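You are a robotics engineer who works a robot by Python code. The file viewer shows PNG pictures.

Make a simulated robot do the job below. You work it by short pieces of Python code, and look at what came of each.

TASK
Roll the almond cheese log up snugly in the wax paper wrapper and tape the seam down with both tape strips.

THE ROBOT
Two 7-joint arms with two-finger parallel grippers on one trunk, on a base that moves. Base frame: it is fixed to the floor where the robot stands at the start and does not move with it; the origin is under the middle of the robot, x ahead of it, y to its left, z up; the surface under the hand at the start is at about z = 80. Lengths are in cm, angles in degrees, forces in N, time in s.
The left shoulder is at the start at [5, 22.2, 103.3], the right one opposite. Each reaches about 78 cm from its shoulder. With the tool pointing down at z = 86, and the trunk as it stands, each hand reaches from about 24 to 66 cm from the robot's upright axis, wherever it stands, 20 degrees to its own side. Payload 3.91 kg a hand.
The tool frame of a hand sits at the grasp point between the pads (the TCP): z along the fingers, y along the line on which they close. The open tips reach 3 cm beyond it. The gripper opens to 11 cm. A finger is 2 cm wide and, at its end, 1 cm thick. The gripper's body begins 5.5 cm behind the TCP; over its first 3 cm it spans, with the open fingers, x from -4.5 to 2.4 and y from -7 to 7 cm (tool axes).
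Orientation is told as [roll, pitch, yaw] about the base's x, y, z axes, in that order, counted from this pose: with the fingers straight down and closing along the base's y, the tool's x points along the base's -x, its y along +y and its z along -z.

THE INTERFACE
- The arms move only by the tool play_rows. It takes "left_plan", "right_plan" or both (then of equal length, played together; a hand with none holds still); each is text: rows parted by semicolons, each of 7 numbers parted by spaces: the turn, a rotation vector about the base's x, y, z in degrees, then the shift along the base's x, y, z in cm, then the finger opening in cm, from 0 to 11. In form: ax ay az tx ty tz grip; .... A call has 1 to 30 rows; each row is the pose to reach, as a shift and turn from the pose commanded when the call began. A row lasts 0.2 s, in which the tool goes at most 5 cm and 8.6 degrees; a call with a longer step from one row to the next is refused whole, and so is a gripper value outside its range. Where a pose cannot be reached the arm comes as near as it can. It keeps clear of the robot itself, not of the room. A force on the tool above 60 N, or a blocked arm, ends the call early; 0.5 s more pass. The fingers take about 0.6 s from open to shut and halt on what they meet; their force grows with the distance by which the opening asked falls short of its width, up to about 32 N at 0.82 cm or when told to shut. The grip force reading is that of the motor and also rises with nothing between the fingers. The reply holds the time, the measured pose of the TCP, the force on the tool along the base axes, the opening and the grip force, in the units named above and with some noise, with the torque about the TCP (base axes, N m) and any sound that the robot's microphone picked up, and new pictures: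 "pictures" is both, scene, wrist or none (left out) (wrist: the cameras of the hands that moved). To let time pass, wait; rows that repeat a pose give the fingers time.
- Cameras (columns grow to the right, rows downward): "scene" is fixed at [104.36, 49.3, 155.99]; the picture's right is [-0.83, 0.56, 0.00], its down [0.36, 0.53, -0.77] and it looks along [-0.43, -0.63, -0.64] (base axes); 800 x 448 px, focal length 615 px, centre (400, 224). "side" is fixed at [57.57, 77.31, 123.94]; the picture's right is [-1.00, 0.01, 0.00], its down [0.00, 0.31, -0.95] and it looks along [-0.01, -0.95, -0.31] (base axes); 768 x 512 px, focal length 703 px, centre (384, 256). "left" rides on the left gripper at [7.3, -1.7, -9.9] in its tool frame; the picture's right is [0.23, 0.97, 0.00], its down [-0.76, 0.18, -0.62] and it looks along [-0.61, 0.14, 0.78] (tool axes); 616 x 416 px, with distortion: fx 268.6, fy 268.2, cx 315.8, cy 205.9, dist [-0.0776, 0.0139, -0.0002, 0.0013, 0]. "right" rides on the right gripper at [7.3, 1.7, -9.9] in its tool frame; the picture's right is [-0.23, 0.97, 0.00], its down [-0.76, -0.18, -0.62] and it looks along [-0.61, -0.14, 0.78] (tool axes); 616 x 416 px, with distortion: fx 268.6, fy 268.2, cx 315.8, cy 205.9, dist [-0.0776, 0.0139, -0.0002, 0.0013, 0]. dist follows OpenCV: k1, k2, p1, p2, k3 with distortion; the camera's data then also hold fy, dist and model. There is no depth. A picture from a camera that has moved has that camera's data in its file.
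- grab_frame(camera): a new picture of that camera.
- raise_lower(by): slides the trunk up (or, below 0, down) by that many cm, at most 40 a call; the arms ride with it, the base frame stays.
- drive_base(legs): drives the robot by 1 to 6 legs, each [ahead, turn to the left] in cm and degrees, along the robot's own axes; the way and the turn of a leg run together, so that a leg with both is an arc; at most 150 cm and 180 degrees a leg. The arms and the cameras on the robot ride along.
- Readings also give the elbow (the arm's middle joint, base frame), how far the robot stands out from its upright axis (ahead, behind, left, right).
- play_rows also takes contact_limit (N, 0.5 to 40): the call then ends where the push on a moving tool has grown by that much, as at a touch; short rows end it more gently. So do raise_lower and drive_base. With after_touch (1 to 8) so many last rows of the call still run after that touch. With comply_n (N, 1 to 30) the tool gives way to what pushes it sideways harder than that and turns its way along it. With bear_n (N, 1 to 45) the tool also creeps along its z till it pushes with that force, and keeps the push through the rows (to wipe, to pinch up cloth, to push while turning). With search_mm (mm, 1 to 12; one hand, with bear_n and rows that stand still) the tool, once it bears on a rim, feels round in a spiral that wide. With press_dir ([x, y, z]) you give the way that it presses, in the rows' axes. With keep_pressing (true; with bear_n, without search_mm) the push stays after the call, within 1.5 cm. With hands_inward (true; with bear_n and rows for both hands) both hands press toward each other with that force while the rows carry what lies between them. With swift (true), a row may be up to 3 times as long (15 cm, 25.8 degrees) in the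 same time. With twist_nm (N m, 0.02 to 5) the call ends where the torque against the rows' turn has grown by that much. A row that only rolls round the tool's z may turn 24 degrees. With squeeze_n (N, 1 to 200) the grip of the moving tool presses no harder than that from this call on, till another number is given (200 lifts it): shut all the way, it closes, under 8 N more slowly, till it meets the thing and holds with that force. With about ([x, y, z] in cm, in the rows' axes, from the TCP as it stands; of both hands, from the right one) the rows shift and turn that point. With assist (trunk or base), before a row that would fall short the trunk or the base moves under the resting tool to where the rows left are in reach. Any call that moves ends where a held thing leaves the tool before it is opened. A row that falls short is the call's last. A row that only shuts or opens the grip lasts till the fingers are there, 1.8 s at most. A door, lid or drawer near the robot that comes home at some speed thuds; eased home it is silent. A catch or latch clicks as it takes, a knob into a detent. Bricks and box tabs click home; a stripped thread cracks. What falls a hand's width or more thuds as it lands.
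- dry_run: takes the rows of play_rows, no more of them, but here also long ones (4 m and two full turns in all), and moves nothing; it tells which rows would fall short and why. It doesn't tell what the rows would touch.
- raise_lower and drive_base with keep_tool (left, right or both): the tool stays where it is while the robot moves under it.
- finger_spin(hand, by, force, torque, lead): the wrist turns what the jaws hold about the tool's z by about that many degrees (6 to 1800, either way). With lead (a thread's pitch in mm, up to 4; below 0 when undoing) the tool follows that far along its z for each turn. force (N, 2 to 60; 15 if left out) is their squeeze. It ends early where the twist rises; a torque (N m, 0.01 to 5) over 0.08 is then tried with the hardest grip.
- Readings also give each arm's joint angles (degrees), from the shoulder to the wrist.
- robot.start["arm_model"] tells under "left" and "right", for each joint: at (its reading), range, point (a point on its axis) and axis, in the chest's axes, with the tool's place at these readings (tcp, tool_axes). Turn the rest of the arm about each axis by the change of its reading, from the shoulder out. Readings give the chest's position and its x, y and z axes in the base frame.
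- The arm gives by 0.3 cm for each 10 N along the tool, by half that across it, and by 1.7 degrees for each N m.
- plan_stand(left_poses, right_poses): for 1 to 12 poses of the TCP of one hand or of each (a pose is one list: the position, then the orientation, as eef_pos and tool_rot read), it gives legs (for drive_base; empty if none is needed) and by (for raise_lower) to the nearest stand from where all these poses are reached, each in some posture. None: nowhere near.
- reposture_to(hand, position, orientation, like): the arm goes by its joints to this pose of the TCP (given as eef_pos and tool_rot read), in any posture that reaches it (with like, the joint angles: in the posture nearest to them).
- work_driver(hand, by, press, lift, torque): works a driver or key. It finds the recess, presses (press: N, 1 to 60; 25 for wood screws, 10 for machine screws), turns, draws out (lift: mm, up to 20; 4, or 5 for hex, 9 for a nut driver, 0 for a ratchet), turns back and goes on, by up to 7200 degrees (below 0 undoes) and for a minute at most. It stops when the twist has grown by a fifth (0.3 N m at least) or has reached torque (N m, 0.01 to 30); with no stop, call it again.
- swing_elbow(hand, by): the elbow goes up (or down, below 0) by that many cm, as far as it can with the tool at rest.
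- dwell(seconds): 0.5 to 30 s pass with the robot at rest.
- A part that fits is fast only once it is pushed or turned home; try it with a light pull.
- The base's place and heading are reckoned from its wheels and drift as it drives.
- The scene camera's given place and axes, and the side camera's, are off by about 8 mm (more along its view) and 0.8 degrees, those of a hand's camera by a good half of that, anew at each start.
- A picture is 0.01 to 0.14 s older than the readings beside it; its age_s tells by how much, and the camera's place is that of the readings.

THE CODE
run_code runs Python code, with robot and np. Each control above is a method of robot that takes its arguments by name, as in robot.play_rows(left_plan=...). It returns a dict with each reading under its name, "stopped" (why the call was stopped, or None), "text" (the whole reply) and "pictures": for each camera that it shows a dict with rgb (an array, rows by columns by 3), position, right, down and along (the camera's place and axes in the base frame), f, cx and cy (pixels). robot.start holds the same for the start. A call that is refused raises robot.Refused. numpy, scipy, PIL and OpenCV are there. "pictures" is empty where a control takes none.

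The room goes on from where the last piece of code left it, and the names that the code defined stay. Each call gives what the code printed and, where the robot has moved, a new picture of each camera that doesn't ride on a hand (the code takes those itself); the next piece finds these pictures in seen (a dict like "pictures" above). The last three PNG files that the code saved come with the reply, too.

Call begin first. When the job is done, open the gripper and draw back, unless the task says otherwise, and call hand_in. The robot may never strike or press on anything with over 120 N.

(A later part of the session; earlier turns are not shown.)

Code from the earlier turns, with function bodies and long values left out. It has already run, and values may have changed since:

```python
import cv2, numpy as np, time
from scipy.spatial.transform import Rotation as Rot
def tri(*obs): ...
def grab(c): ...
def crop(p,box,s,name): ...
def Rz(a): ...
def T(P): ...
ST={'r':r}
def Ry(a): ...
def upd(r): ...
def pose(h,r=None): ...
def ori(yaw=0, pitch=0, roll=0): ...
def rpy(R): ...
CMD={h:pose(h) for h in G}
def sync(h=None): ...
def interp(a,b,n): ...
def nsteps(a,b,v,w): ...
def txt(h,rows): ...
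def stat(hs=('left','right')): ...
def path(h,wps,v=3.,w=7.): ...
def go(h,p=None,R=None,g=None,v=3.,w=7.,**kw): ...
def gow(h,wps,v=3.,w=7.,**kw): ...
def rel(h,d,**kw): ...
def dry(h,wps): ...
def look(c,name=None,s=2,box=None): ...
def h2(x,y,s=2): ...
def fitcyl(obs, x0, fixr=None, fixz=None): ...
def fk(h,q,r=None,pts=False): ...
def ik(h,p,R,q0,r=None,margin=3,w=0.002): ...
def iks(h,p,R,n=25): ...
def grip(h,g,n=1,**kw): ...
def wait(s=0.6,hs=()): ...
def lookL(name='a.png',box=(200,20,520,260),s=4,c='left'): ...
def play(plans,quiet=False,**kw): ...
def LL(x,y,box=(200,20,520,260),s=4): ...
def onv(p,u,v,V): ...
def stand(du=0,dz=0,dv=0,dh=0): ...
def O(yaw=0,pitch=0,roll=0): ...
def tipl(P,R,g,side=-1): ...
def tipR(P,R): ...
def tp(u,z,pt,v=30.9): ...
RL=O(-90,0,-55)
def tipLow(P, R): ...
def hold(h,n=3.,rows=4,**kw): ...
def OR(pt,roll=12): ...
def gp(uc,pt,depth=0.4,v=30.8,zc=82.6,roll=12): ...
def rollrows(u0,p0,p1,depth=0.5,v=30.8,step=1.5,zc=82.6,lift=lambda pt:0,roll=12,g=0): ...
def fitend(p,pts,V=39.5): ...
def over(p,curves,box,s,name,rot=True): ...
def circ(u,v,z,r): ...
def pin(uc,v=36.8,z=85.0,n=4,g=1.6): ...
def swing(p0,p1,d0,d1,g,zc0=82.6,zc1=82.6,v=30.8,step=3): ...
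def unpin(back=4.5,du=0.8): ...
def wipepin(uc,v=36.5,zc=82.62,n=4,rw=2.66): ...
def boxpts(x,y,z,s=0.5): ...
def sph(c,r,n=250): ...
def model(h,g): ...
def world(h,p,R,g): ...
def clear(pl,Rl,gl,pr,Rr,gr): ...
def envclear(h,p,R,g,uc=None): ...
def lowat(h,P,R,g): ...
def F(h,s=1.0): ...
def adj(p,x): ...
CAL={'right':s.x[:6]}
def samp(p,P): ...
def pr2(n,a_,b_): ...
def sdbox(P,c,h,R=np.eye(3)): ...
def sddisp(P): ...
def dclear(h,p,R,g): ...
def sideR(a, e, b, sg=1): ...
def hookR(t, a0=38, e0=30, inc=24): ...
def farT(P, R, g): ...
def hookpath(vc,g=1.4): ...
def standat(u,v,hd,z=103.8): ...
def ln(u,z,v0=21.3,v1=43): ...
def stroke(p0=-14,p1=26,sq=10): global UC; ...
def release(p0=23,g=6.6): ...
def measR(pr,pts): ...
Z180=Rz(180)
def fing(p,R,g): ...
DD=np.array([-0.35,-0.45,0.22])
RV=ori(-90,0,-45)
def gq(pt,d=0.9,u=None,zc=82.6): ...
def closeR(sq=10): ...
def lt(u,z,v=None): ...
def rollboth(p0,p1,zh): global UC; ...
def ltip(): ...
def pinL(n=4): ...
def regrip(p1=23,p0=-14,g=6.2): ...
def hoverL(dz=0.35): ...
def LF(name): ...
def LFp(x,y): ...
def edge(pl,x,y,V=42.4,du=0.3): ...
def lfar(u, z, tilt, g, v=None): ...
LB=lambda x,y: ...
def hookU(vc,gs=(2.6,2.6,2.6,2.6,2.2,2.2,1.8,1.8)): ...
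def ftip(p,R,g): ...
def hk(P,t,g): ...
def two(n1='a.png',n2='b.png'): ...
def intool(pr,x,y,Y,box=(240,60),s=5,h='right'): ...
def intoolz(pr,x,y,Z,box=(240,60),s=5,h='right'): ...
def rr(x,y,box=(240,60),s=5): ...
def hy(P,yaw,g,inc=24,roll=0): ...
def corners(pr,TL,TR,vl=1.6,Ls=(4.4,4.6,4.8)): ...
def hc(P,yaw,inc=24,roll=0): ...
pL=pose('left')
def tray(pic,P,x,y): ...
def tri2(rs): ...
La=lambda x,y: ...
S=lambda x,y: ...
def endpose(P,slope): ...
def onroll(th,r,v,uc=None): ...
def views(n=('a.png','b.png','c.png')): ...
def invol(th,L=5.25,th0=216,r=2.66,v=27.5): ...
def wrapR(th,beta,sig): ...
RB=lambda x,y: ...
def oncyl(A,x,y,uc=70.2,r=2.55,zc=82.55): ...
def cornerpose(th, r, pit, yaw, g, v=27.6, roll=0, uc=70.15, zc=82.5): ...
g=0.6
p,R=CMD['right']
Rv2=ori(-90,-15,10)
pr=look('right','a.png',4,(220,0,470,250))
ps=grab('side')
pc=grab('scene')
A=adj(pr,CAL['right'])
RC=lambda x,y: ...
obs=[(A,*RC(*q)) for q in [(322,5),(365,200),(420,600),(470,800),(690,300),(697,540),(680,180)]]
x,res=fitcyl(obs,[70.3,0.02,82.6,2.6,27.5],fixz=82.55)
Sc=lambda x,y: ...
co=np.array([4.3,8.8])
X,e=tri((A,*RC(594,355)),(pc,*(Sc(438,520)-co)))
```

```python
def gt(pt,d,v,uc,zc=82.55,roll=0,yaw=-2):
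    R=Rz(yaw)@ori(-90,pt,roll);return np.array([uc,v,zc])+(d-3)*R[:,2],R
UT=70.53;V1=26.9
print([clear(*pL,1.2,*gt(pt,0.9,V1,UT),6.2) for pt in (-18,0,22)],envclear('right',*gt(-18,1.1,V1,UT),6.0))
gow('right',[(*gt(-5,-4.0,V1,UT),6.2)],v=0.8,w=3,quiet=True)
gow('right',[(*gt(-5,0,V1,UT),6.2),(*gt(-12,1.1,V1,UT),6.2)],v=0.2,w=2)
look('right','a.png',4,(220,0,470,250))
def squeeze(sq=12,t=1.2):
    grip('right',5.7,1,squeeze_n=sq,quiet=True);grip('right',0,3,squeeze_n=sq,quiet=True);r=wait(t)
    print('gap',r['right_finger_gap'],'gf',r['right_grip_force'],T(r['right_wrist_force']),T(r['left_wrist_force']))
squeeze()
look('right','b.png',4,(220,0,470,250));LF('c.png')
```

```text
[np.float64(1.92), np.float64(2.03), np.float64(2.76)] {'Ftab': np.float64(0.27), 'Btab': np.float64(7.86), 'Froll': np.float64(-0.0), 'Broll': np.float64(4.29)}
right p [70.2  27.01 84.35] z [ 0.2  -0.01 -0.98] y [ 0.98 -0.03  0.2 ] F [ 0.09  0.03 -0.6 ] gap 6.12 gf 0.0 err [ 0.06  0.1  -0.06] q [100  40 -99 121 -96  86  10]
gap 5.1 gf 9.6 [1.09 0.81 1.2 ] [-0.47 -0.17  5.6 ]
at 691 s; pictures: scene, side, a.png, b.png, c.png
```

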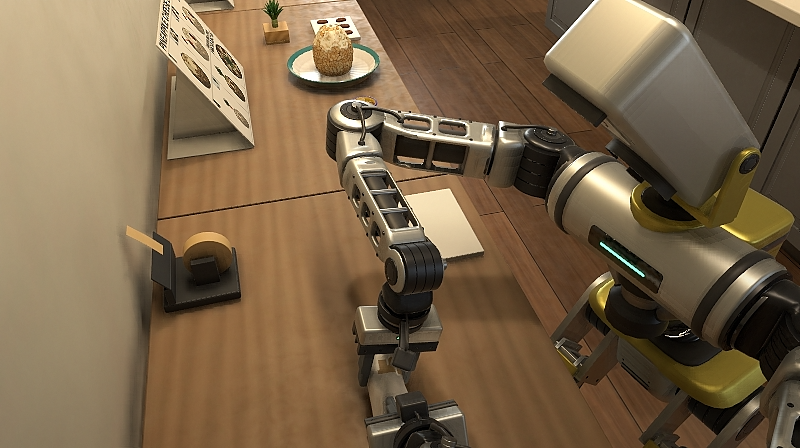

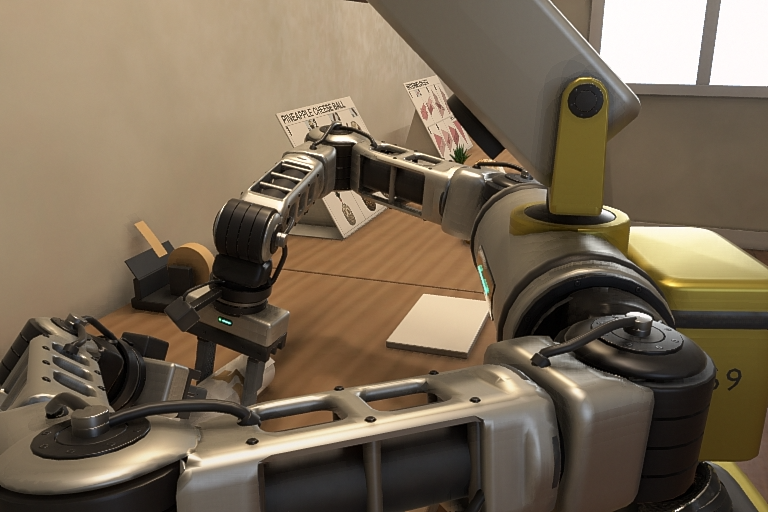

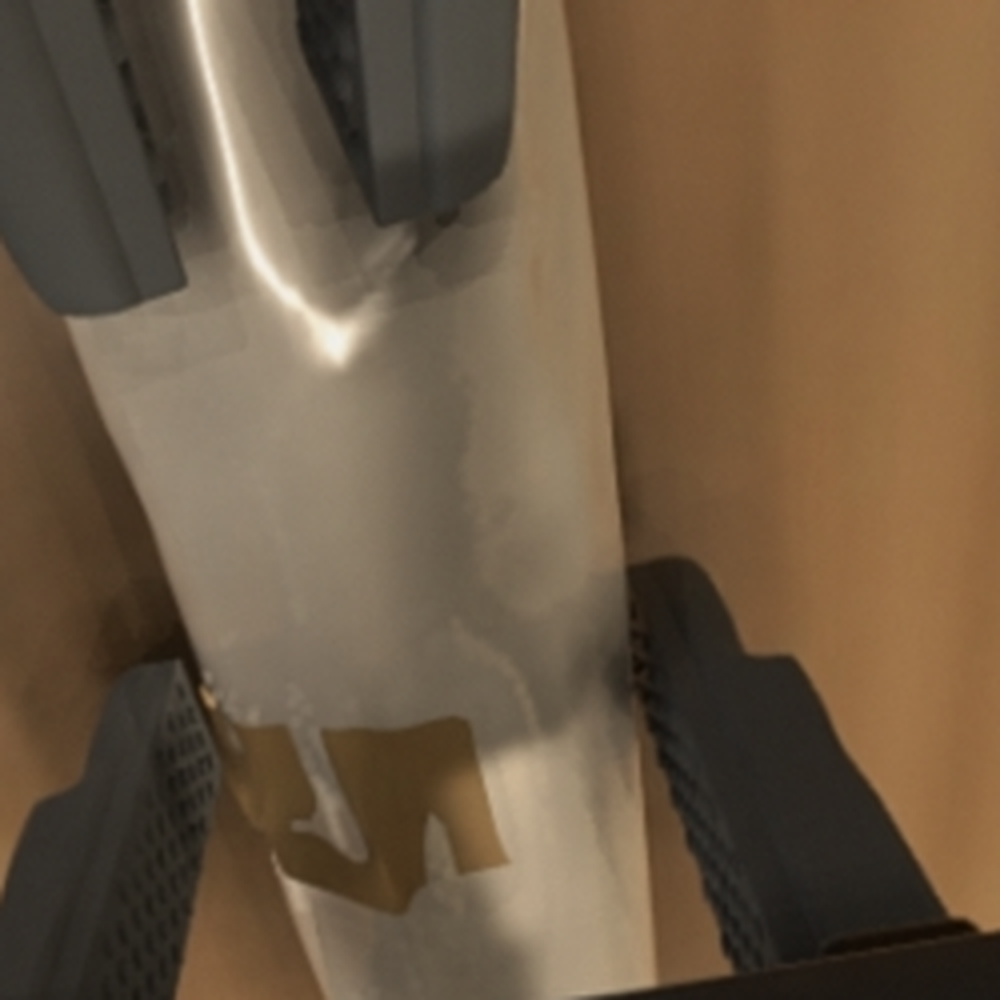

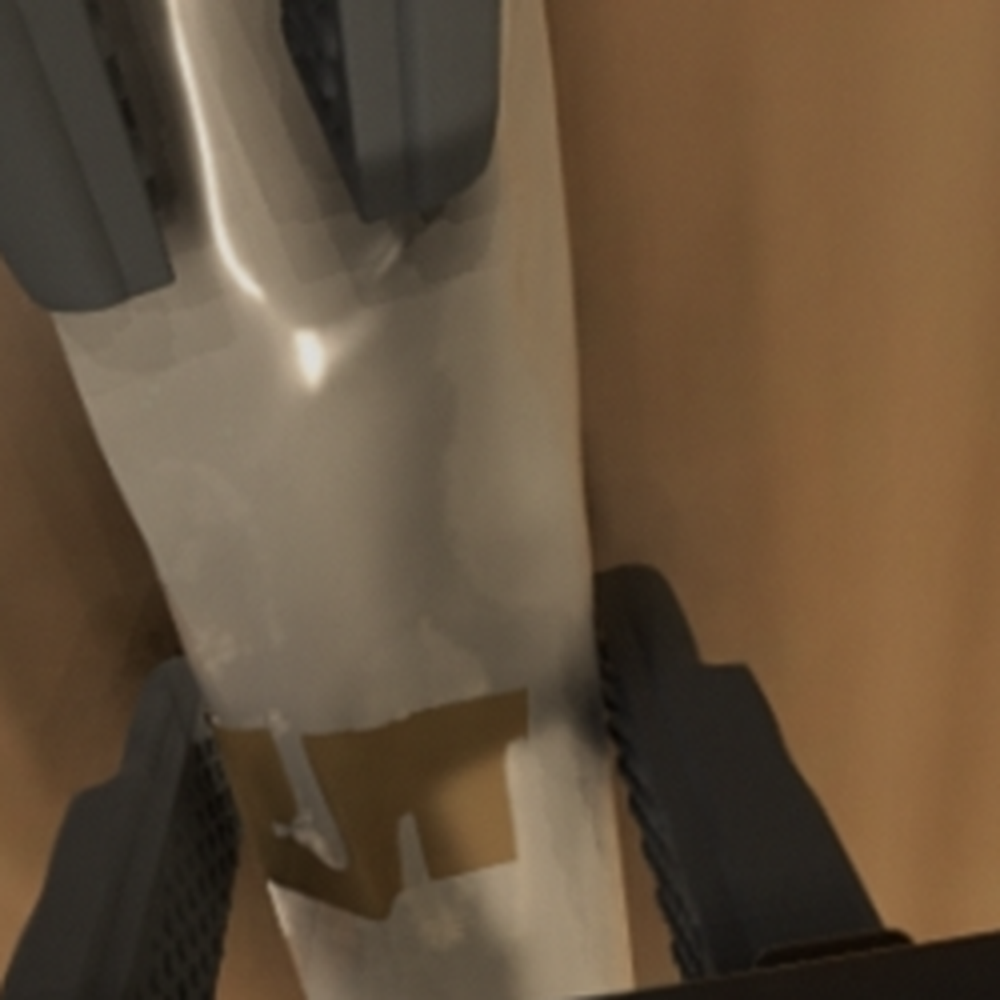

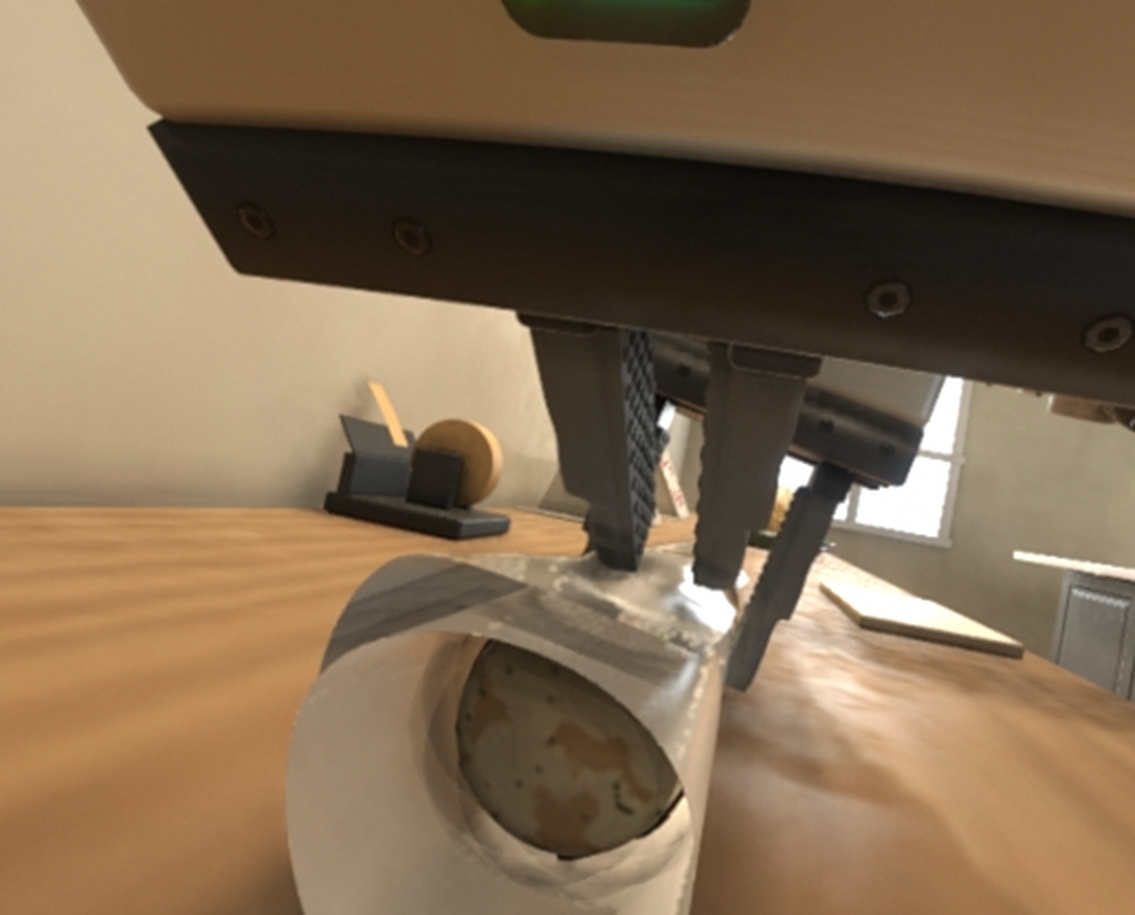

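```python
def openR(pt,d,v,uc,g=6.0): play({'right':[(*gt(pt,d-0.2*k,v,uc),gg) for k,gg in [(0.5,5.5),(1,g),(1,g)]]},quiet=True)
last=-12;d=1.1
for pt,dn in [(2,0.8),(14,0.7),(25,0.5)]:
    openR(last,d,V1,UT);gow('right',[(*gt(pt,dn,V1,UT),6.0)],v=0.3,w=3,quiet=True);squeeze();last,d=pt,dn
openR(last,d,V1,UT)
gow('right',[(*gt(10,0,V1,UT),6.0),(*gt(0,-3.6,V1,UT),6.0)],v=0.5,w=3,quiet=True)
def vpress(g,v,uc,n=7,zc=82.55,r=2.6,yaw=-2,pt=0):
    h=np.sqrt(r*r-(g/2)**2)
    gow('right',[(*gt(pt,-(h+0.9),v,uc,zc,yaw=yaw),g)],v=0.4,quiet=True);grip('right',g,2,quiet=True)
    gow('right',[(*gt(pt,-(h+0.25),v,uc,zc,yaw=yaw),g)],v=0.2,quiet=True)
    p,R=CMD['right'];r_=play({'right':[(p,R,g)]*8},bear_n=n,quiet=True);t=pose('right');print(g,'tip',(t[0]+3*t[1][:,2]).round(2),'h',round(zc+h,2),T(r_['right_wrist_force']),r_['stopped'])
    gow('right',[(*gt(pt,-(h+1.3),v,uc,zc,yaw=yaw),g)],v=0.4,quiet=True)
for g in (0,1.4,2.5,3.5,4.3): vpress(g,V1+0.1,UT)
go('right',[65.5,24.5,91],Rv2,6.0,v=0.8,w=3);wait(0.5,['left'])
pr=look('right','a.png',4,(220,0,470,250))
ps=grab('side');crop(ps,(180,325,290,415),9,'b.png')
pc=grab('scene');crop(pc,(335,315,435,415),9,'c.png')
```

```text
gap 5.16 gf 9.6 [0.82 0.39 0.  ] [ 0.1 -0.6  5.3]
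gap 5.14 gf 9.8 [ 1.25 -1.15  0.5 ] [0.09 0.03 5.1 ]
gap 5.19 gf 9.8 [ 0.64 -0.31 -0.1 ] [-1.05  0.27  3.9 ]
0 tip [70.55 27.07 85.26] h 85.15 [-1.48 -0.62  8.3 ] None
1.4 tip [70.56 27.01 85.11] h 85.05 [-1.78 -1.58  6.9 ] None
2.5 tip [70.66 26.97 84.85] h 84.83 [-0.69 -0.45  7.1 ] None
3.5 tip [70.66 26.98 84.68] h 84.47 [ 1.16 -1.18  6.5 ] None
4.3 tip [70.49 27.13 83.73] h 84.01 [ 0.51 -0.56  6.5 ] None
right p [65.43 24.56 90.82] z [ 0.25  0.17 -0.95] y [0.97 0.   0.25] F [-0.04  0.41 -0.1 ] gap 6.0 gf 0.1 err [-0.07  0.06 -0.18] q [104  52 -88 137 -90  86  10]
left p [70.44 36.64 87.47] z [-0.02 -0.82 -0.57] y [ 1.   -0.02 -0.  ] F [-0.85 -0.3   5.4 ] gap 1.23 gf 0.1 err [-0.    0.01 -0.01] q [  92   29 -100   91  -37   49  110]
at 742 s; pictures: scene, side, a.png, b.png, c.png
```

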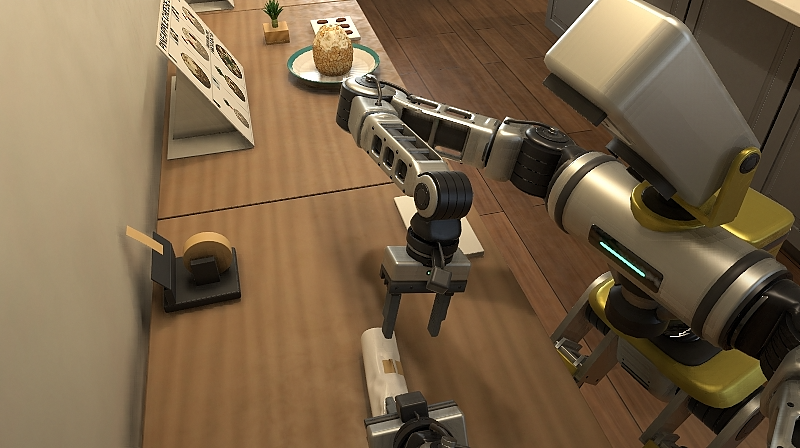

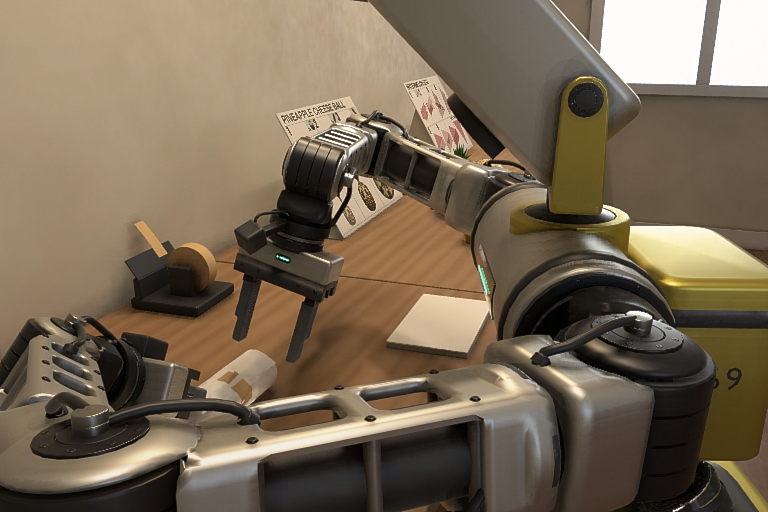

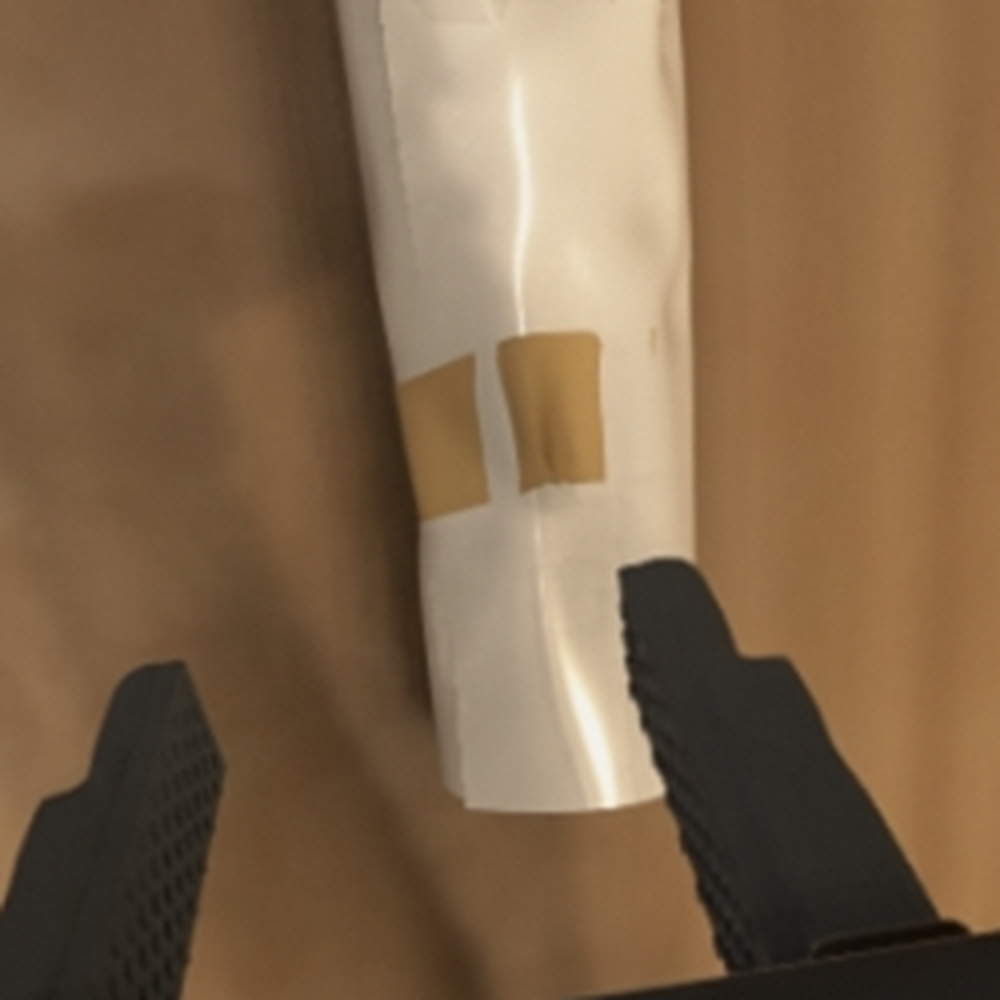

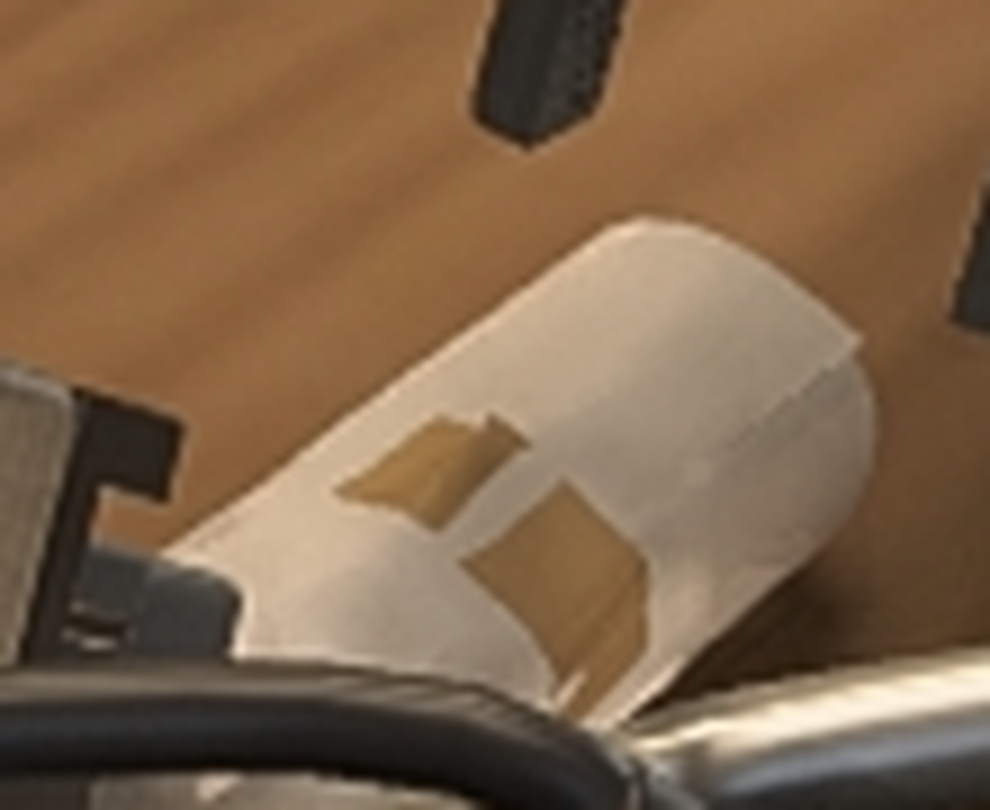

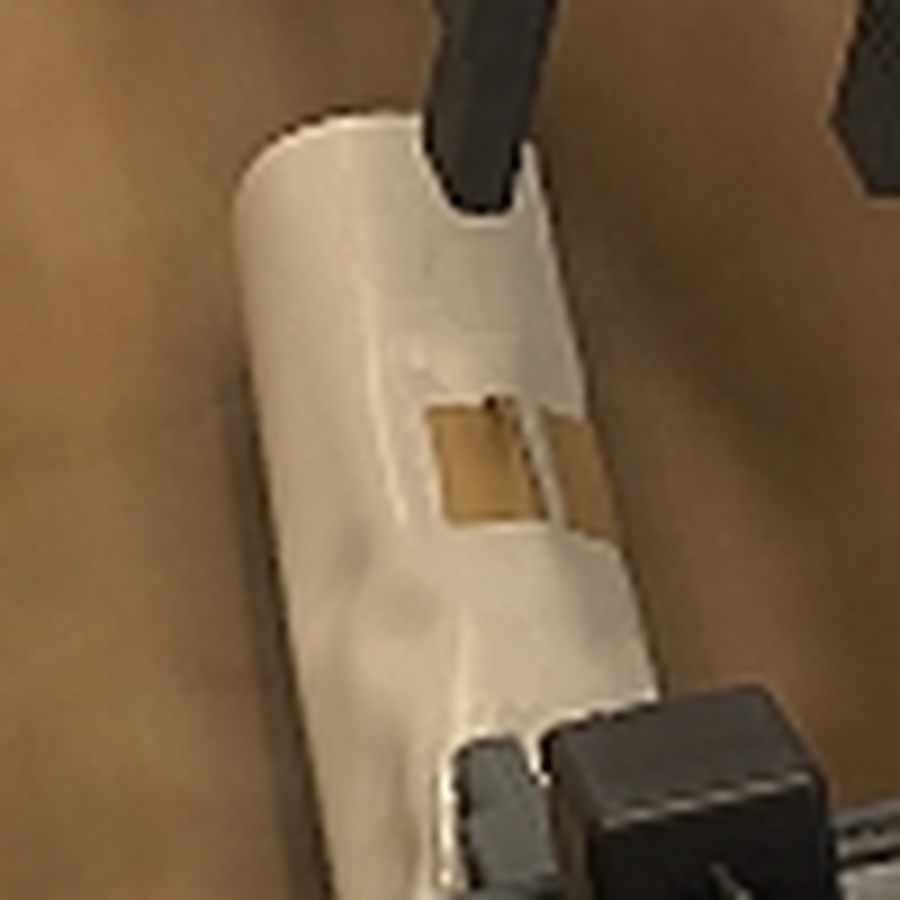

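```python
sync('left');t=ltip()
go('left',tipLow(t+[0,0,0.6],RL),RL,v=0.1,quiet=True);wait(1.0)
LF('a.png')
go('left',tipLow(t+[0,1.5,2.5],RL),RL,v=0.3,quiet=True)
go('left',[70.5,52,92],RV,v=1,w=3);wait(2.0)
pl=lookL('b.png')
go('right',[67.5,29,93],Rv2,6.0,v=0.8,w=3);wait(0.5)
pr=look('right','c.png',2)
```

```text
left p [70.37 51.77 92.07] z [-0.01 -0.7  -0.71] y [ 1.   -0.   -0.01] F [ 0.25 -0.12  0.  ] gap 1.23 gf 0.0 err [-0.13 -0.23  0.07] q [ 102   43 -101   86  -39   71  107]
right p [67.56 28.91 92.91] z [ 0.25  0.17 -0.95] y [0.97 0.   0.25] F [0.81 0.71 0.3 ] gap 6.0 gf 0.0 err [ 0.06 -0.09 -0.09] q [106  42 -88 127 -88  86  10]
at 754 s; pictures: scene, side, a.png, b.png, c.png
```

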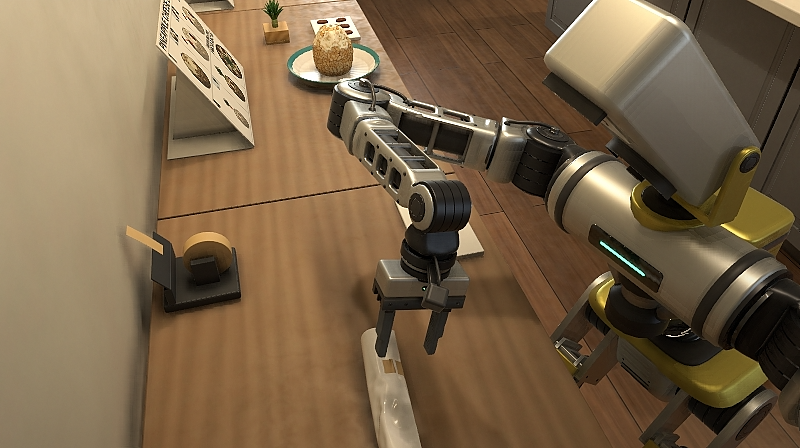

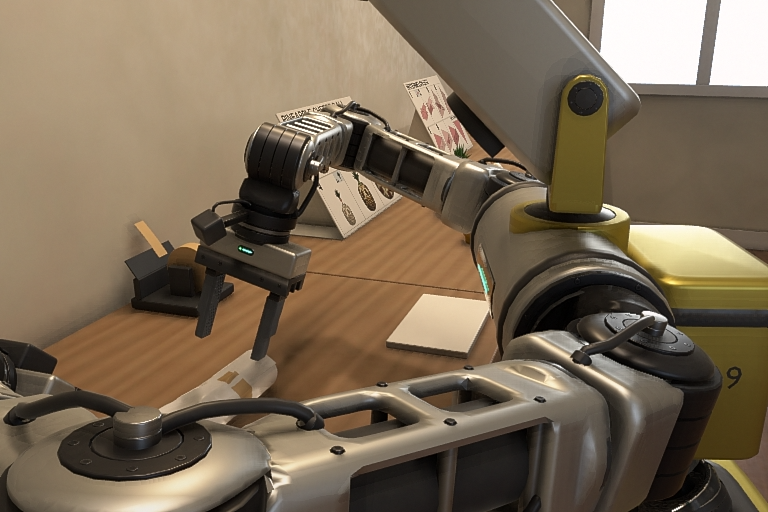

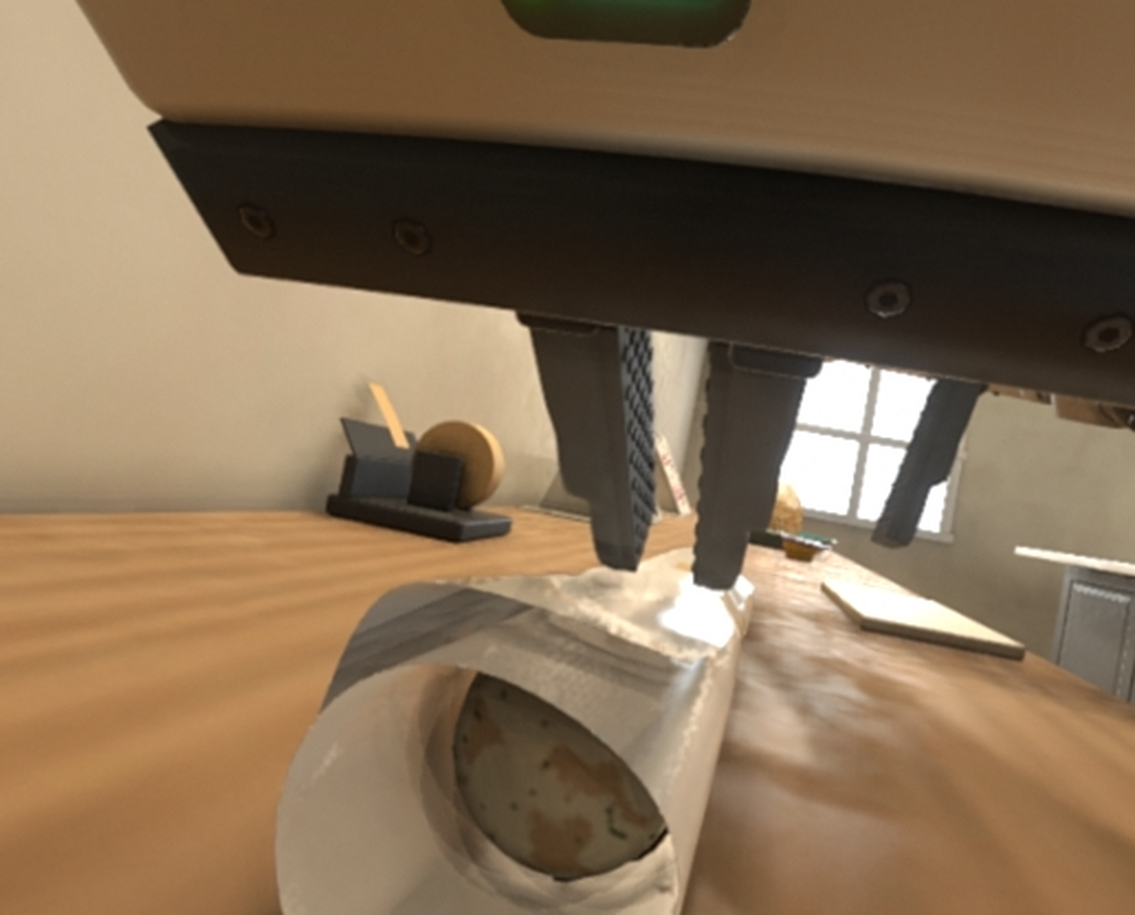

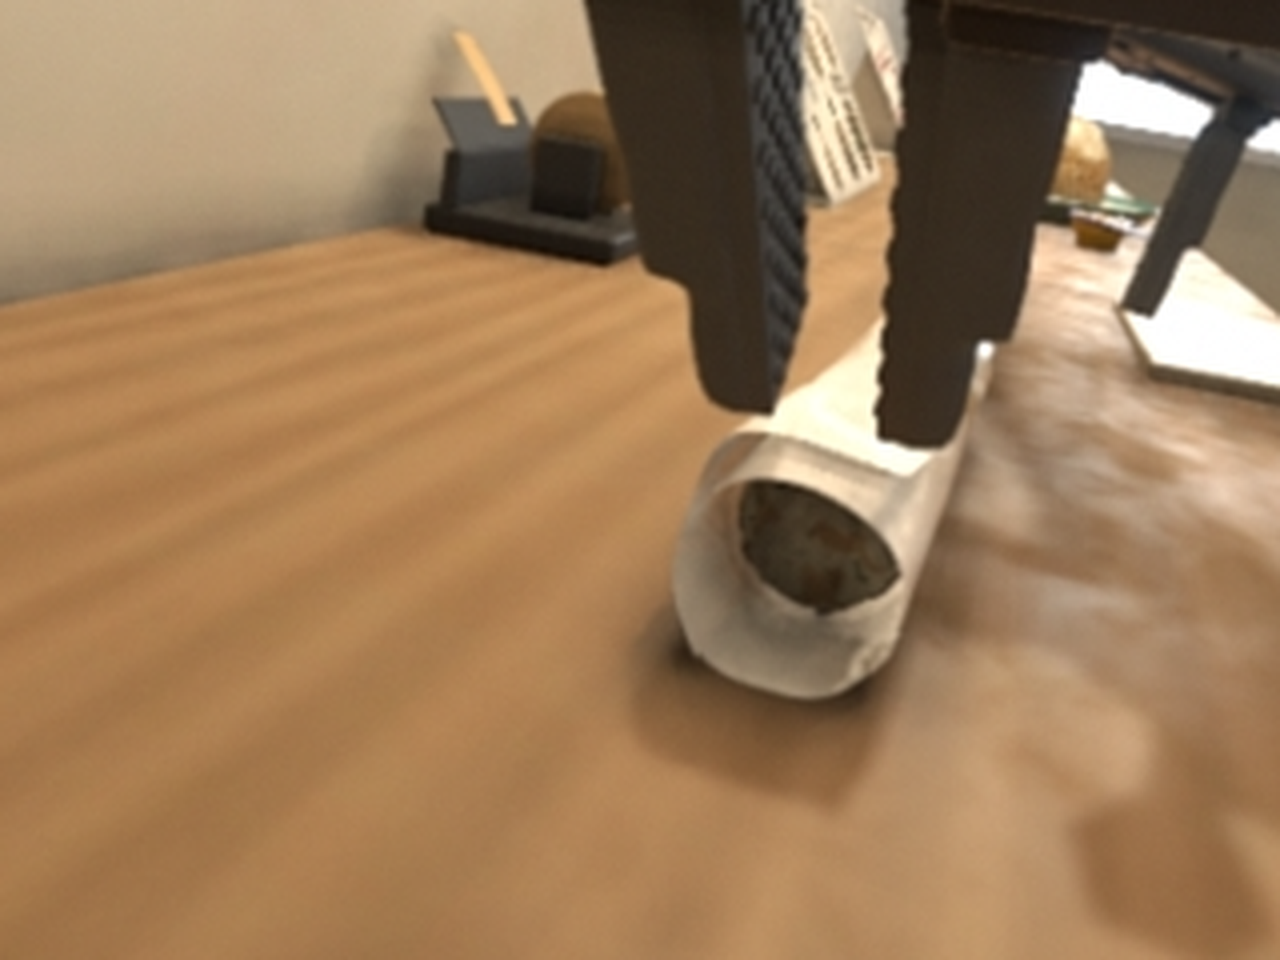

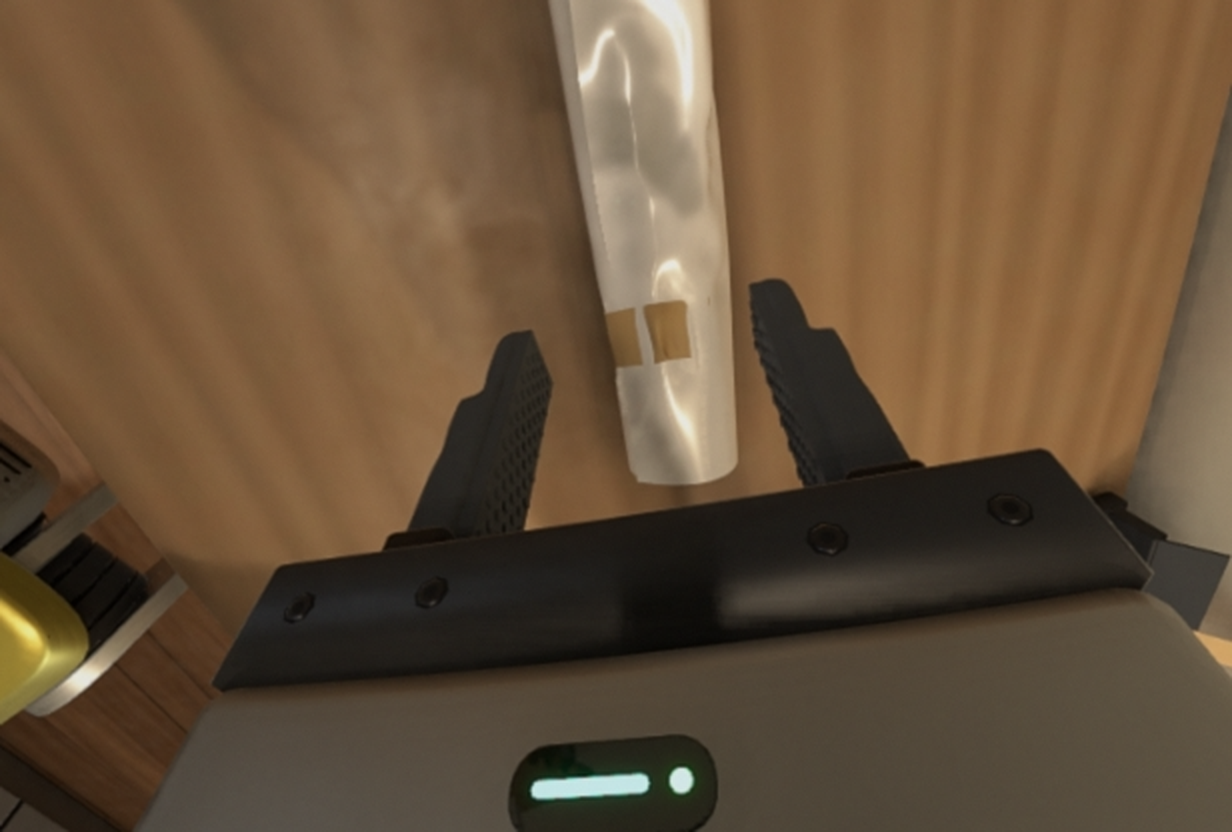

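```python
go('left',[68.5,46,90.5],ori(-90,0,-50),7.0,v=1,w=3);wait(0.5)
pl=lookL('a.png',(170,0,470,240),4)
go('right',[66.5,35,95],ori(-90,-15,5),6.0,v=0.8,w=3) if clear(*pose('left'),7,np.array([66.5,35,95.]),ori(-90,-15,5),6)>1.5 else print('skip')
wait(0.5)
pr=look('right','b.png',4,(220,0,470,250))
pc=grab('scene');crop(pc,(335,315,468,448),7,'c.png')
```

```text
left p [68.45 45.87 90.49] z [-0.   -0.76 -0.65] y [ 1. -0. -0.] F [0.34 0.54 1.  ] gap 7.0 gf 0.1 err [-0.05 -0.13 -0.01] q [  99   42 -101   96  -39   60  111]
right p [66.57 34.88 94.77] z [ 0.25  0.08 -0.96] y [ 0.97 -0.    0.25] F [-0.69 -0.45  0.  ] gap 6.0 gf 0.1 err [ 0.07 -0.12 -0.23] q [109  26 -88 115 -85  92  15]
at 759 s; pictures: scene, side, a.png, b.png, c.png
```

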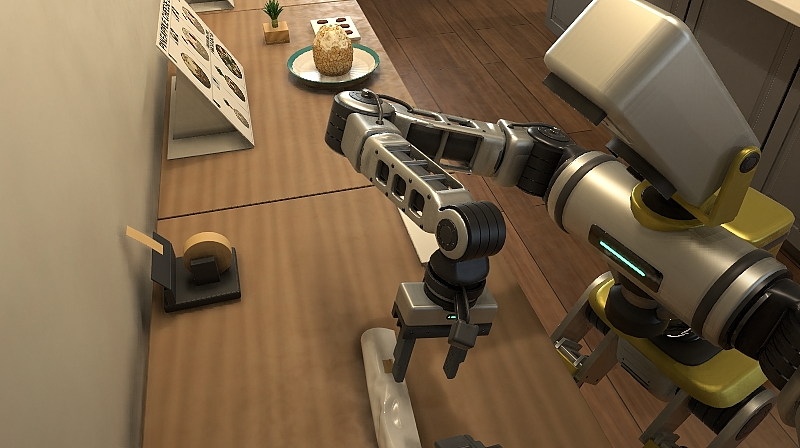

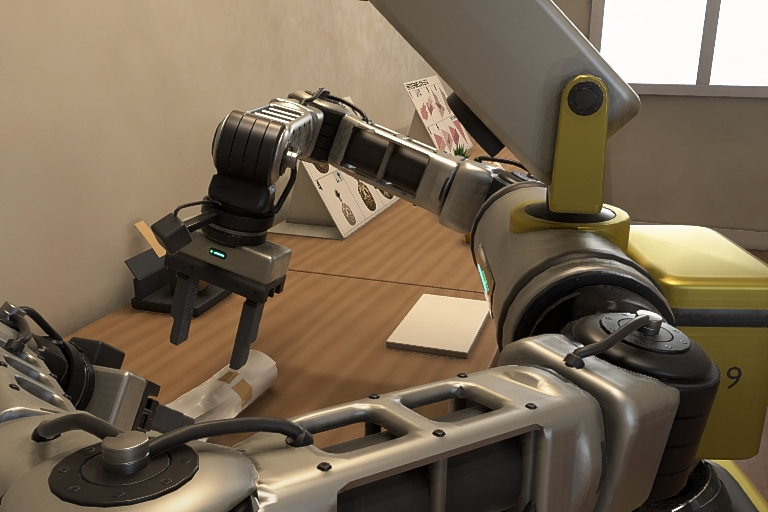

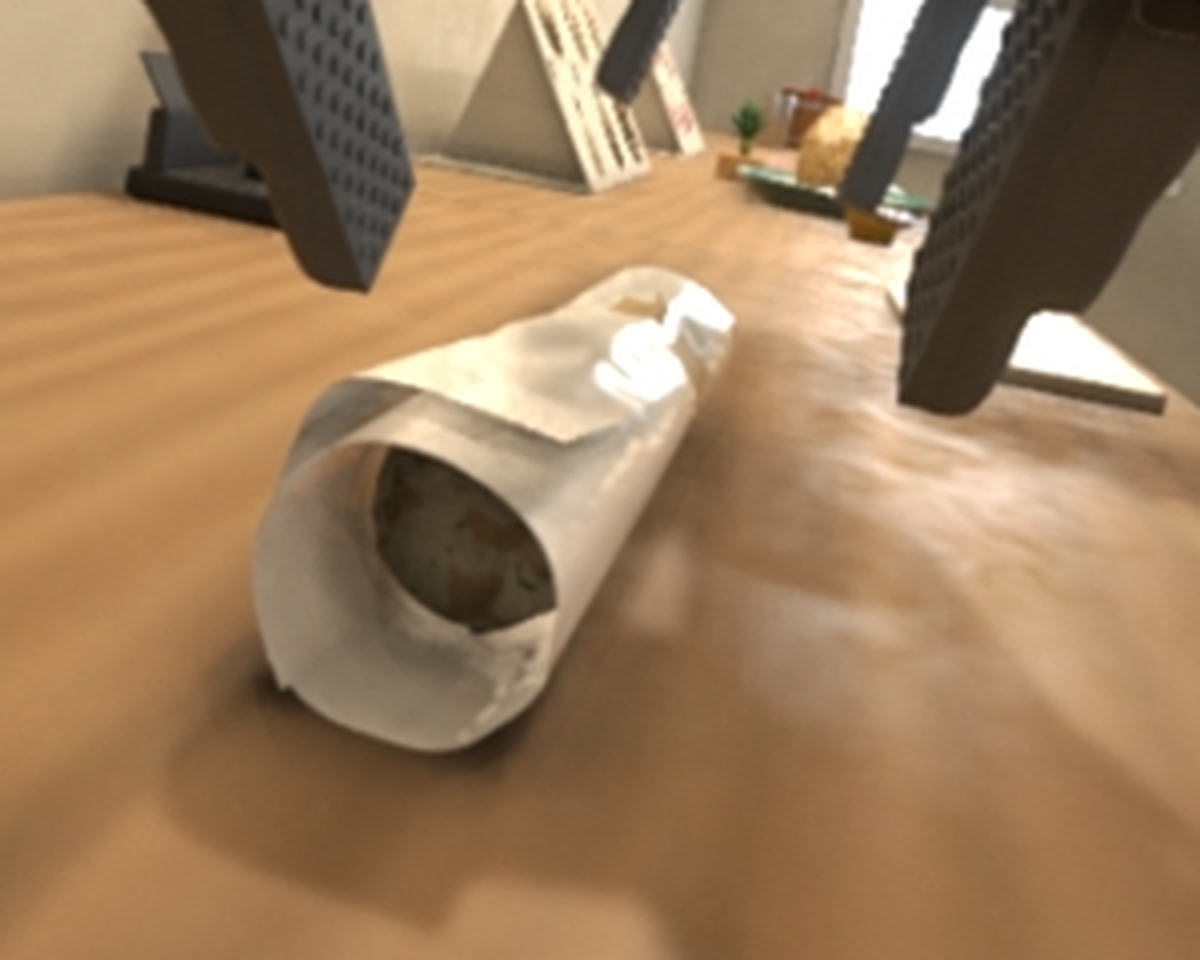

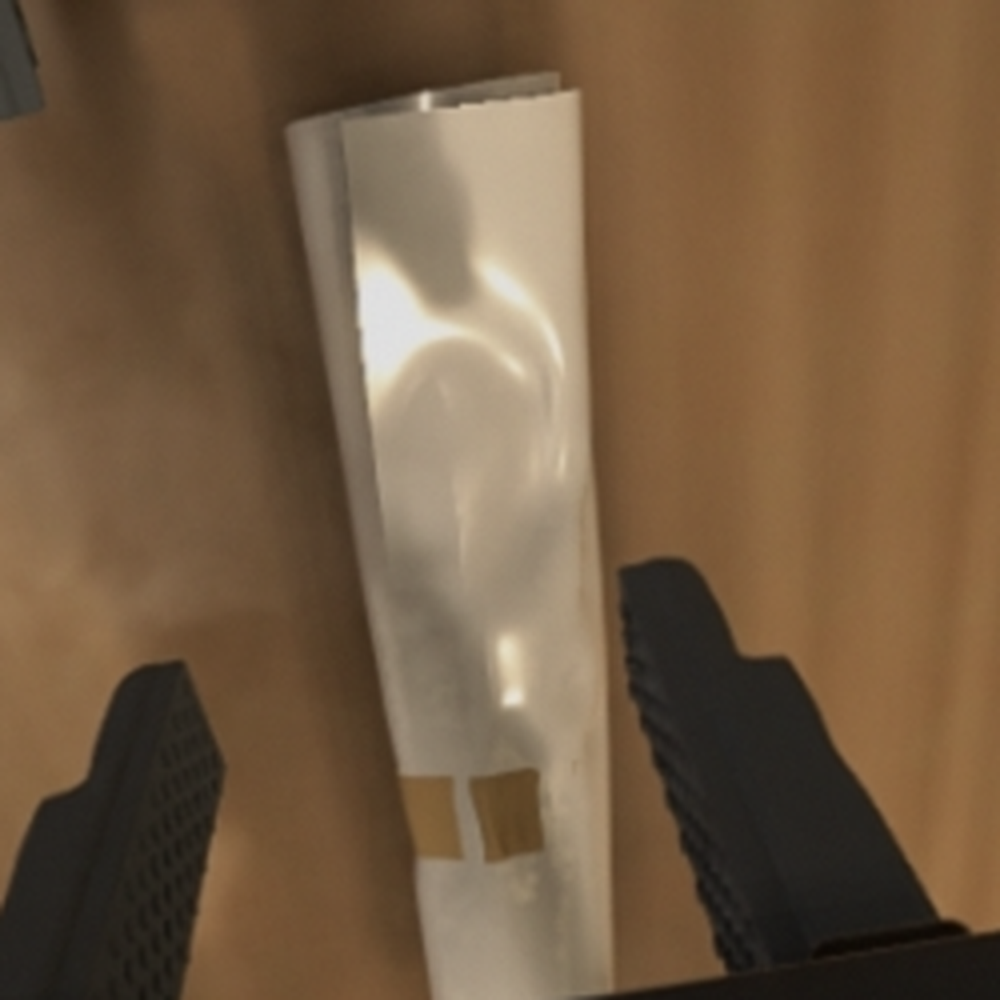

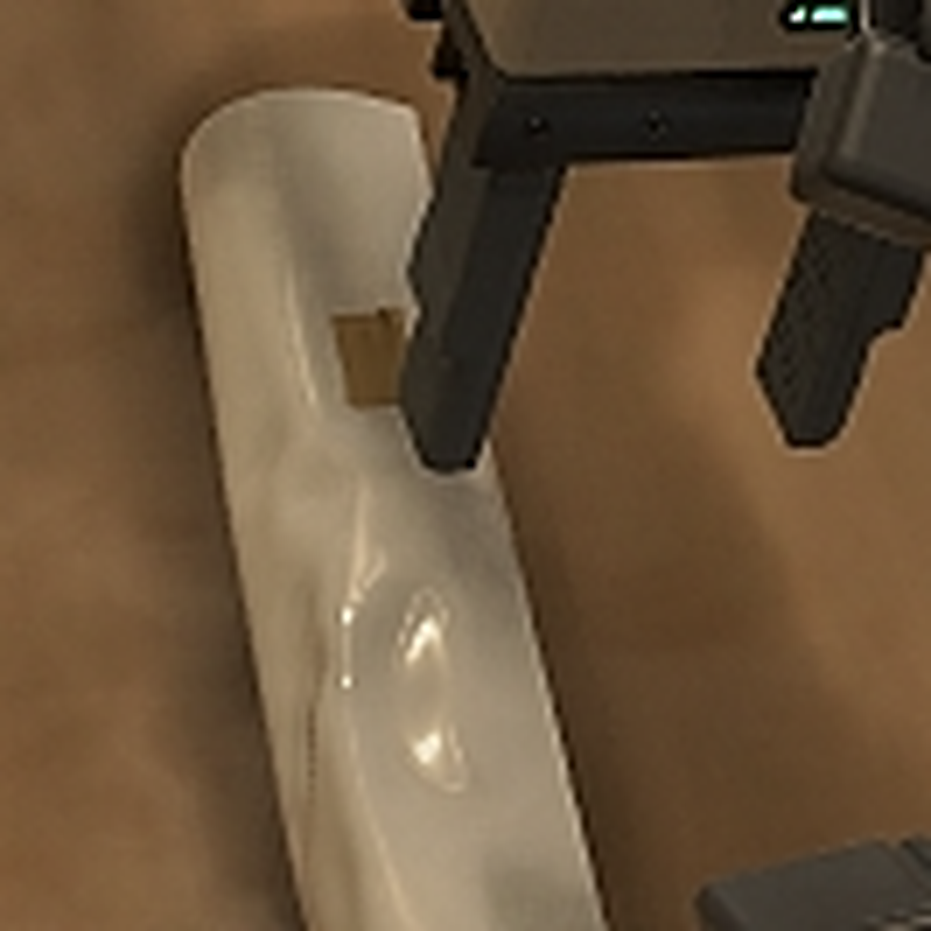

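```python
def hook2(t,a0=38,e0=30,inc=28,yaw1=26):
    R0=Rz(a0)@ori(-90,0,-(90-e0)); R1=Rz(yaw1)@ori(-90,-inc,0)
    rv=Rot.from_matrix(R1@R0.T).as_rotvec();return Rot.from_rotvec(rv*t).as_matrix()@R0
def h2p(P,t,g): R=hook2(t);return (farT(P,R,g),R@Z180,g)
def path2(vl,du=0,dz=0):
    x=hook2(0)[:,0];D=np.array([du,0,dz])
    top=lambda C:np.array(C)+x+D
    return [h2p(top([104.45,vl+2.0,90.5]),0,2.6),h2p(top([104.6,vl-0.3,90.4]),0,2.6),h2p(top([104.8,vl-1.0,90.25]),0,2.6),h2p(top([104.6,vl-1.6,90.3]),0,2.6),
      h2p(np.array([103.9,vl-1.7,89.9])+D,0.15,2.6),h2p(np.array([103.7,vl-1.8,90.2])+D,0.4,2.6),h2p(np.array([103.6,vl-1.9,90.45])+D,0.7,2.6),h2p(np.array([103.5,vl-2.0,90.6])+D,1,2.6)]
H2=path2(-3.3)
for p,R,g in H2: print(p.round(1),dclear('right',p-DD,R,g))
for st in [(28.76,28.5,16.6,102),(28.76,28.5,27,106)]:
    r=standat(*st);print(st);q=np.array([104,31,-122,60,-127,84,104.])
    for p,R,g in H2:
        q,e=ik('right',p,R,q,r);print(q.round().astype(int),round(e,2),fk('right',q,r,pts=True)[3].round())
print(ST['r']['text'][-420:])
```

```text
[101.5   0.3  91.1] [ 1.16  2.63  0.73  2.93 10.13]
[101.7  -2.   91. ] [ 1.01  2.48  0.55  1.29 10.03]
[101.9  -2.7  90.9] [0.81 2.28 0.3  0.98 9.88]
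[101.7  -3.3  90.9] [1.01 2.48 0.49 1.   9.93]
[101.3  -4.   91.6] [ 1.38  2.77  1.01  2.25 11.66]
[101.2  -4.7  92.2] [ 1.55  2.71  1.28  3.53 13.58]
[101.2  -5.6  92.6] [ 1.61  2.38  1.42  4.82 14.43]
[101.2  -6.4  92.6] [ 1.67  1.98  1.14  5.95 14.65]
(28.76, 28.5, 16.6, 102)
[ 106   39 -124   64 -129   80  102] 0.0 [ 67.  -1. 108.]
[ 106   42 -124   64 -130   78  101] 0.0 [ 67.  -3. 107.]
[ 106   42 -125   64 -130   77  100] 0.0 [ 67.  -3. 107.]
[ 106   43 -125   64 -131   77  100] 0.0 [ 67.  -3. 107.]
[ 108   47 -121   65 -124   74   96] 0.0 [ 66.  -5. 108.]
[ 109   52 -114   62 -112   70   88] 0.0 [ 64.  -7. 108.]
[ 106   55 -105   52  -94   69   76] 0.0 [ 64.  -8. 107.]
[101  53 -95  35 -76  73  61] 0.0 [ 65.  -8. 106.]
(28.76, 28.5, 27, 106)
[ 108   57 -128   77 -135   82  109] 0.0 [ 69.  -3. 110.]
[ 108   60 -129   76 -137   80  107] 0.0 [ 69.  -4. 110.]
[ 108   60 -129   75 -137   79  107] 0.0 [ 69.  -4. 110.]
[ 108   61 -129   76 -137   79  106] 0.0 [ 68.  -5. 110.]
[ 112   66 -126   77 -131   75  102] 0.0 [ 67.  -7. 110.]
[ 114   72 -121   75 -118   70   94] 0.0 [ 65.  -9. 110.]
[ 114   75 -115   66  -98   65   81] 0.0 [ 64. -10. 109.]
[ 108   75 -109   52  -74   66   65] 0.0 [ 64. -10. 108.]
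ight_ft_torque: [0.04, -0.04, 0.01]
right_finger_gap: 6.0
right_grip_force: 0.1
right_joint angles: [109.1, 26.3, -87.6, 115.4, -85.3, 91.7, 15.2]
right_elbow: [66.07, -17.93, 111.39]
trunk travel left (down, up): [-26.5, 21.7]
robot x, y, heading: [36.5, 17.41, -2.6]
stands out: [52.5, 29.3, 47.4, 39.1]
chest position: [36.59, 17.4, 102.15]
chest axes: [[0.9989, -0.0473, 0.0], [0.0473, 0.9989, 0.0], [0.0, 0.0, 1.0]]
at 759 s; pictures: none, as the robot has not moved
```

```python
stat()
views()
```

```text
left p [68.44 45.85 90.5 ] z [-0.   -0.76 -0.65] y [ 1. -0. -0.] F [-0.49 -1.02 -0.1 ] gap 7.0 gf 0.1 err [-0.06 -0.15  0.  ] q [  99   42 -101   96  -39   60  111]
right p [66.56 34.86 94.78] z [ 0.25  0.08 -0.96] y [0.97 0.   0.25] F [-0.02 -0.54  0.2 ] gap 6.0 gf 0.1 err [ 0.06 -0.14 -0.22] q [109  26 -88 115 -85  92  15]
at 759 s; pictures: a.png, b.png, c.png
```

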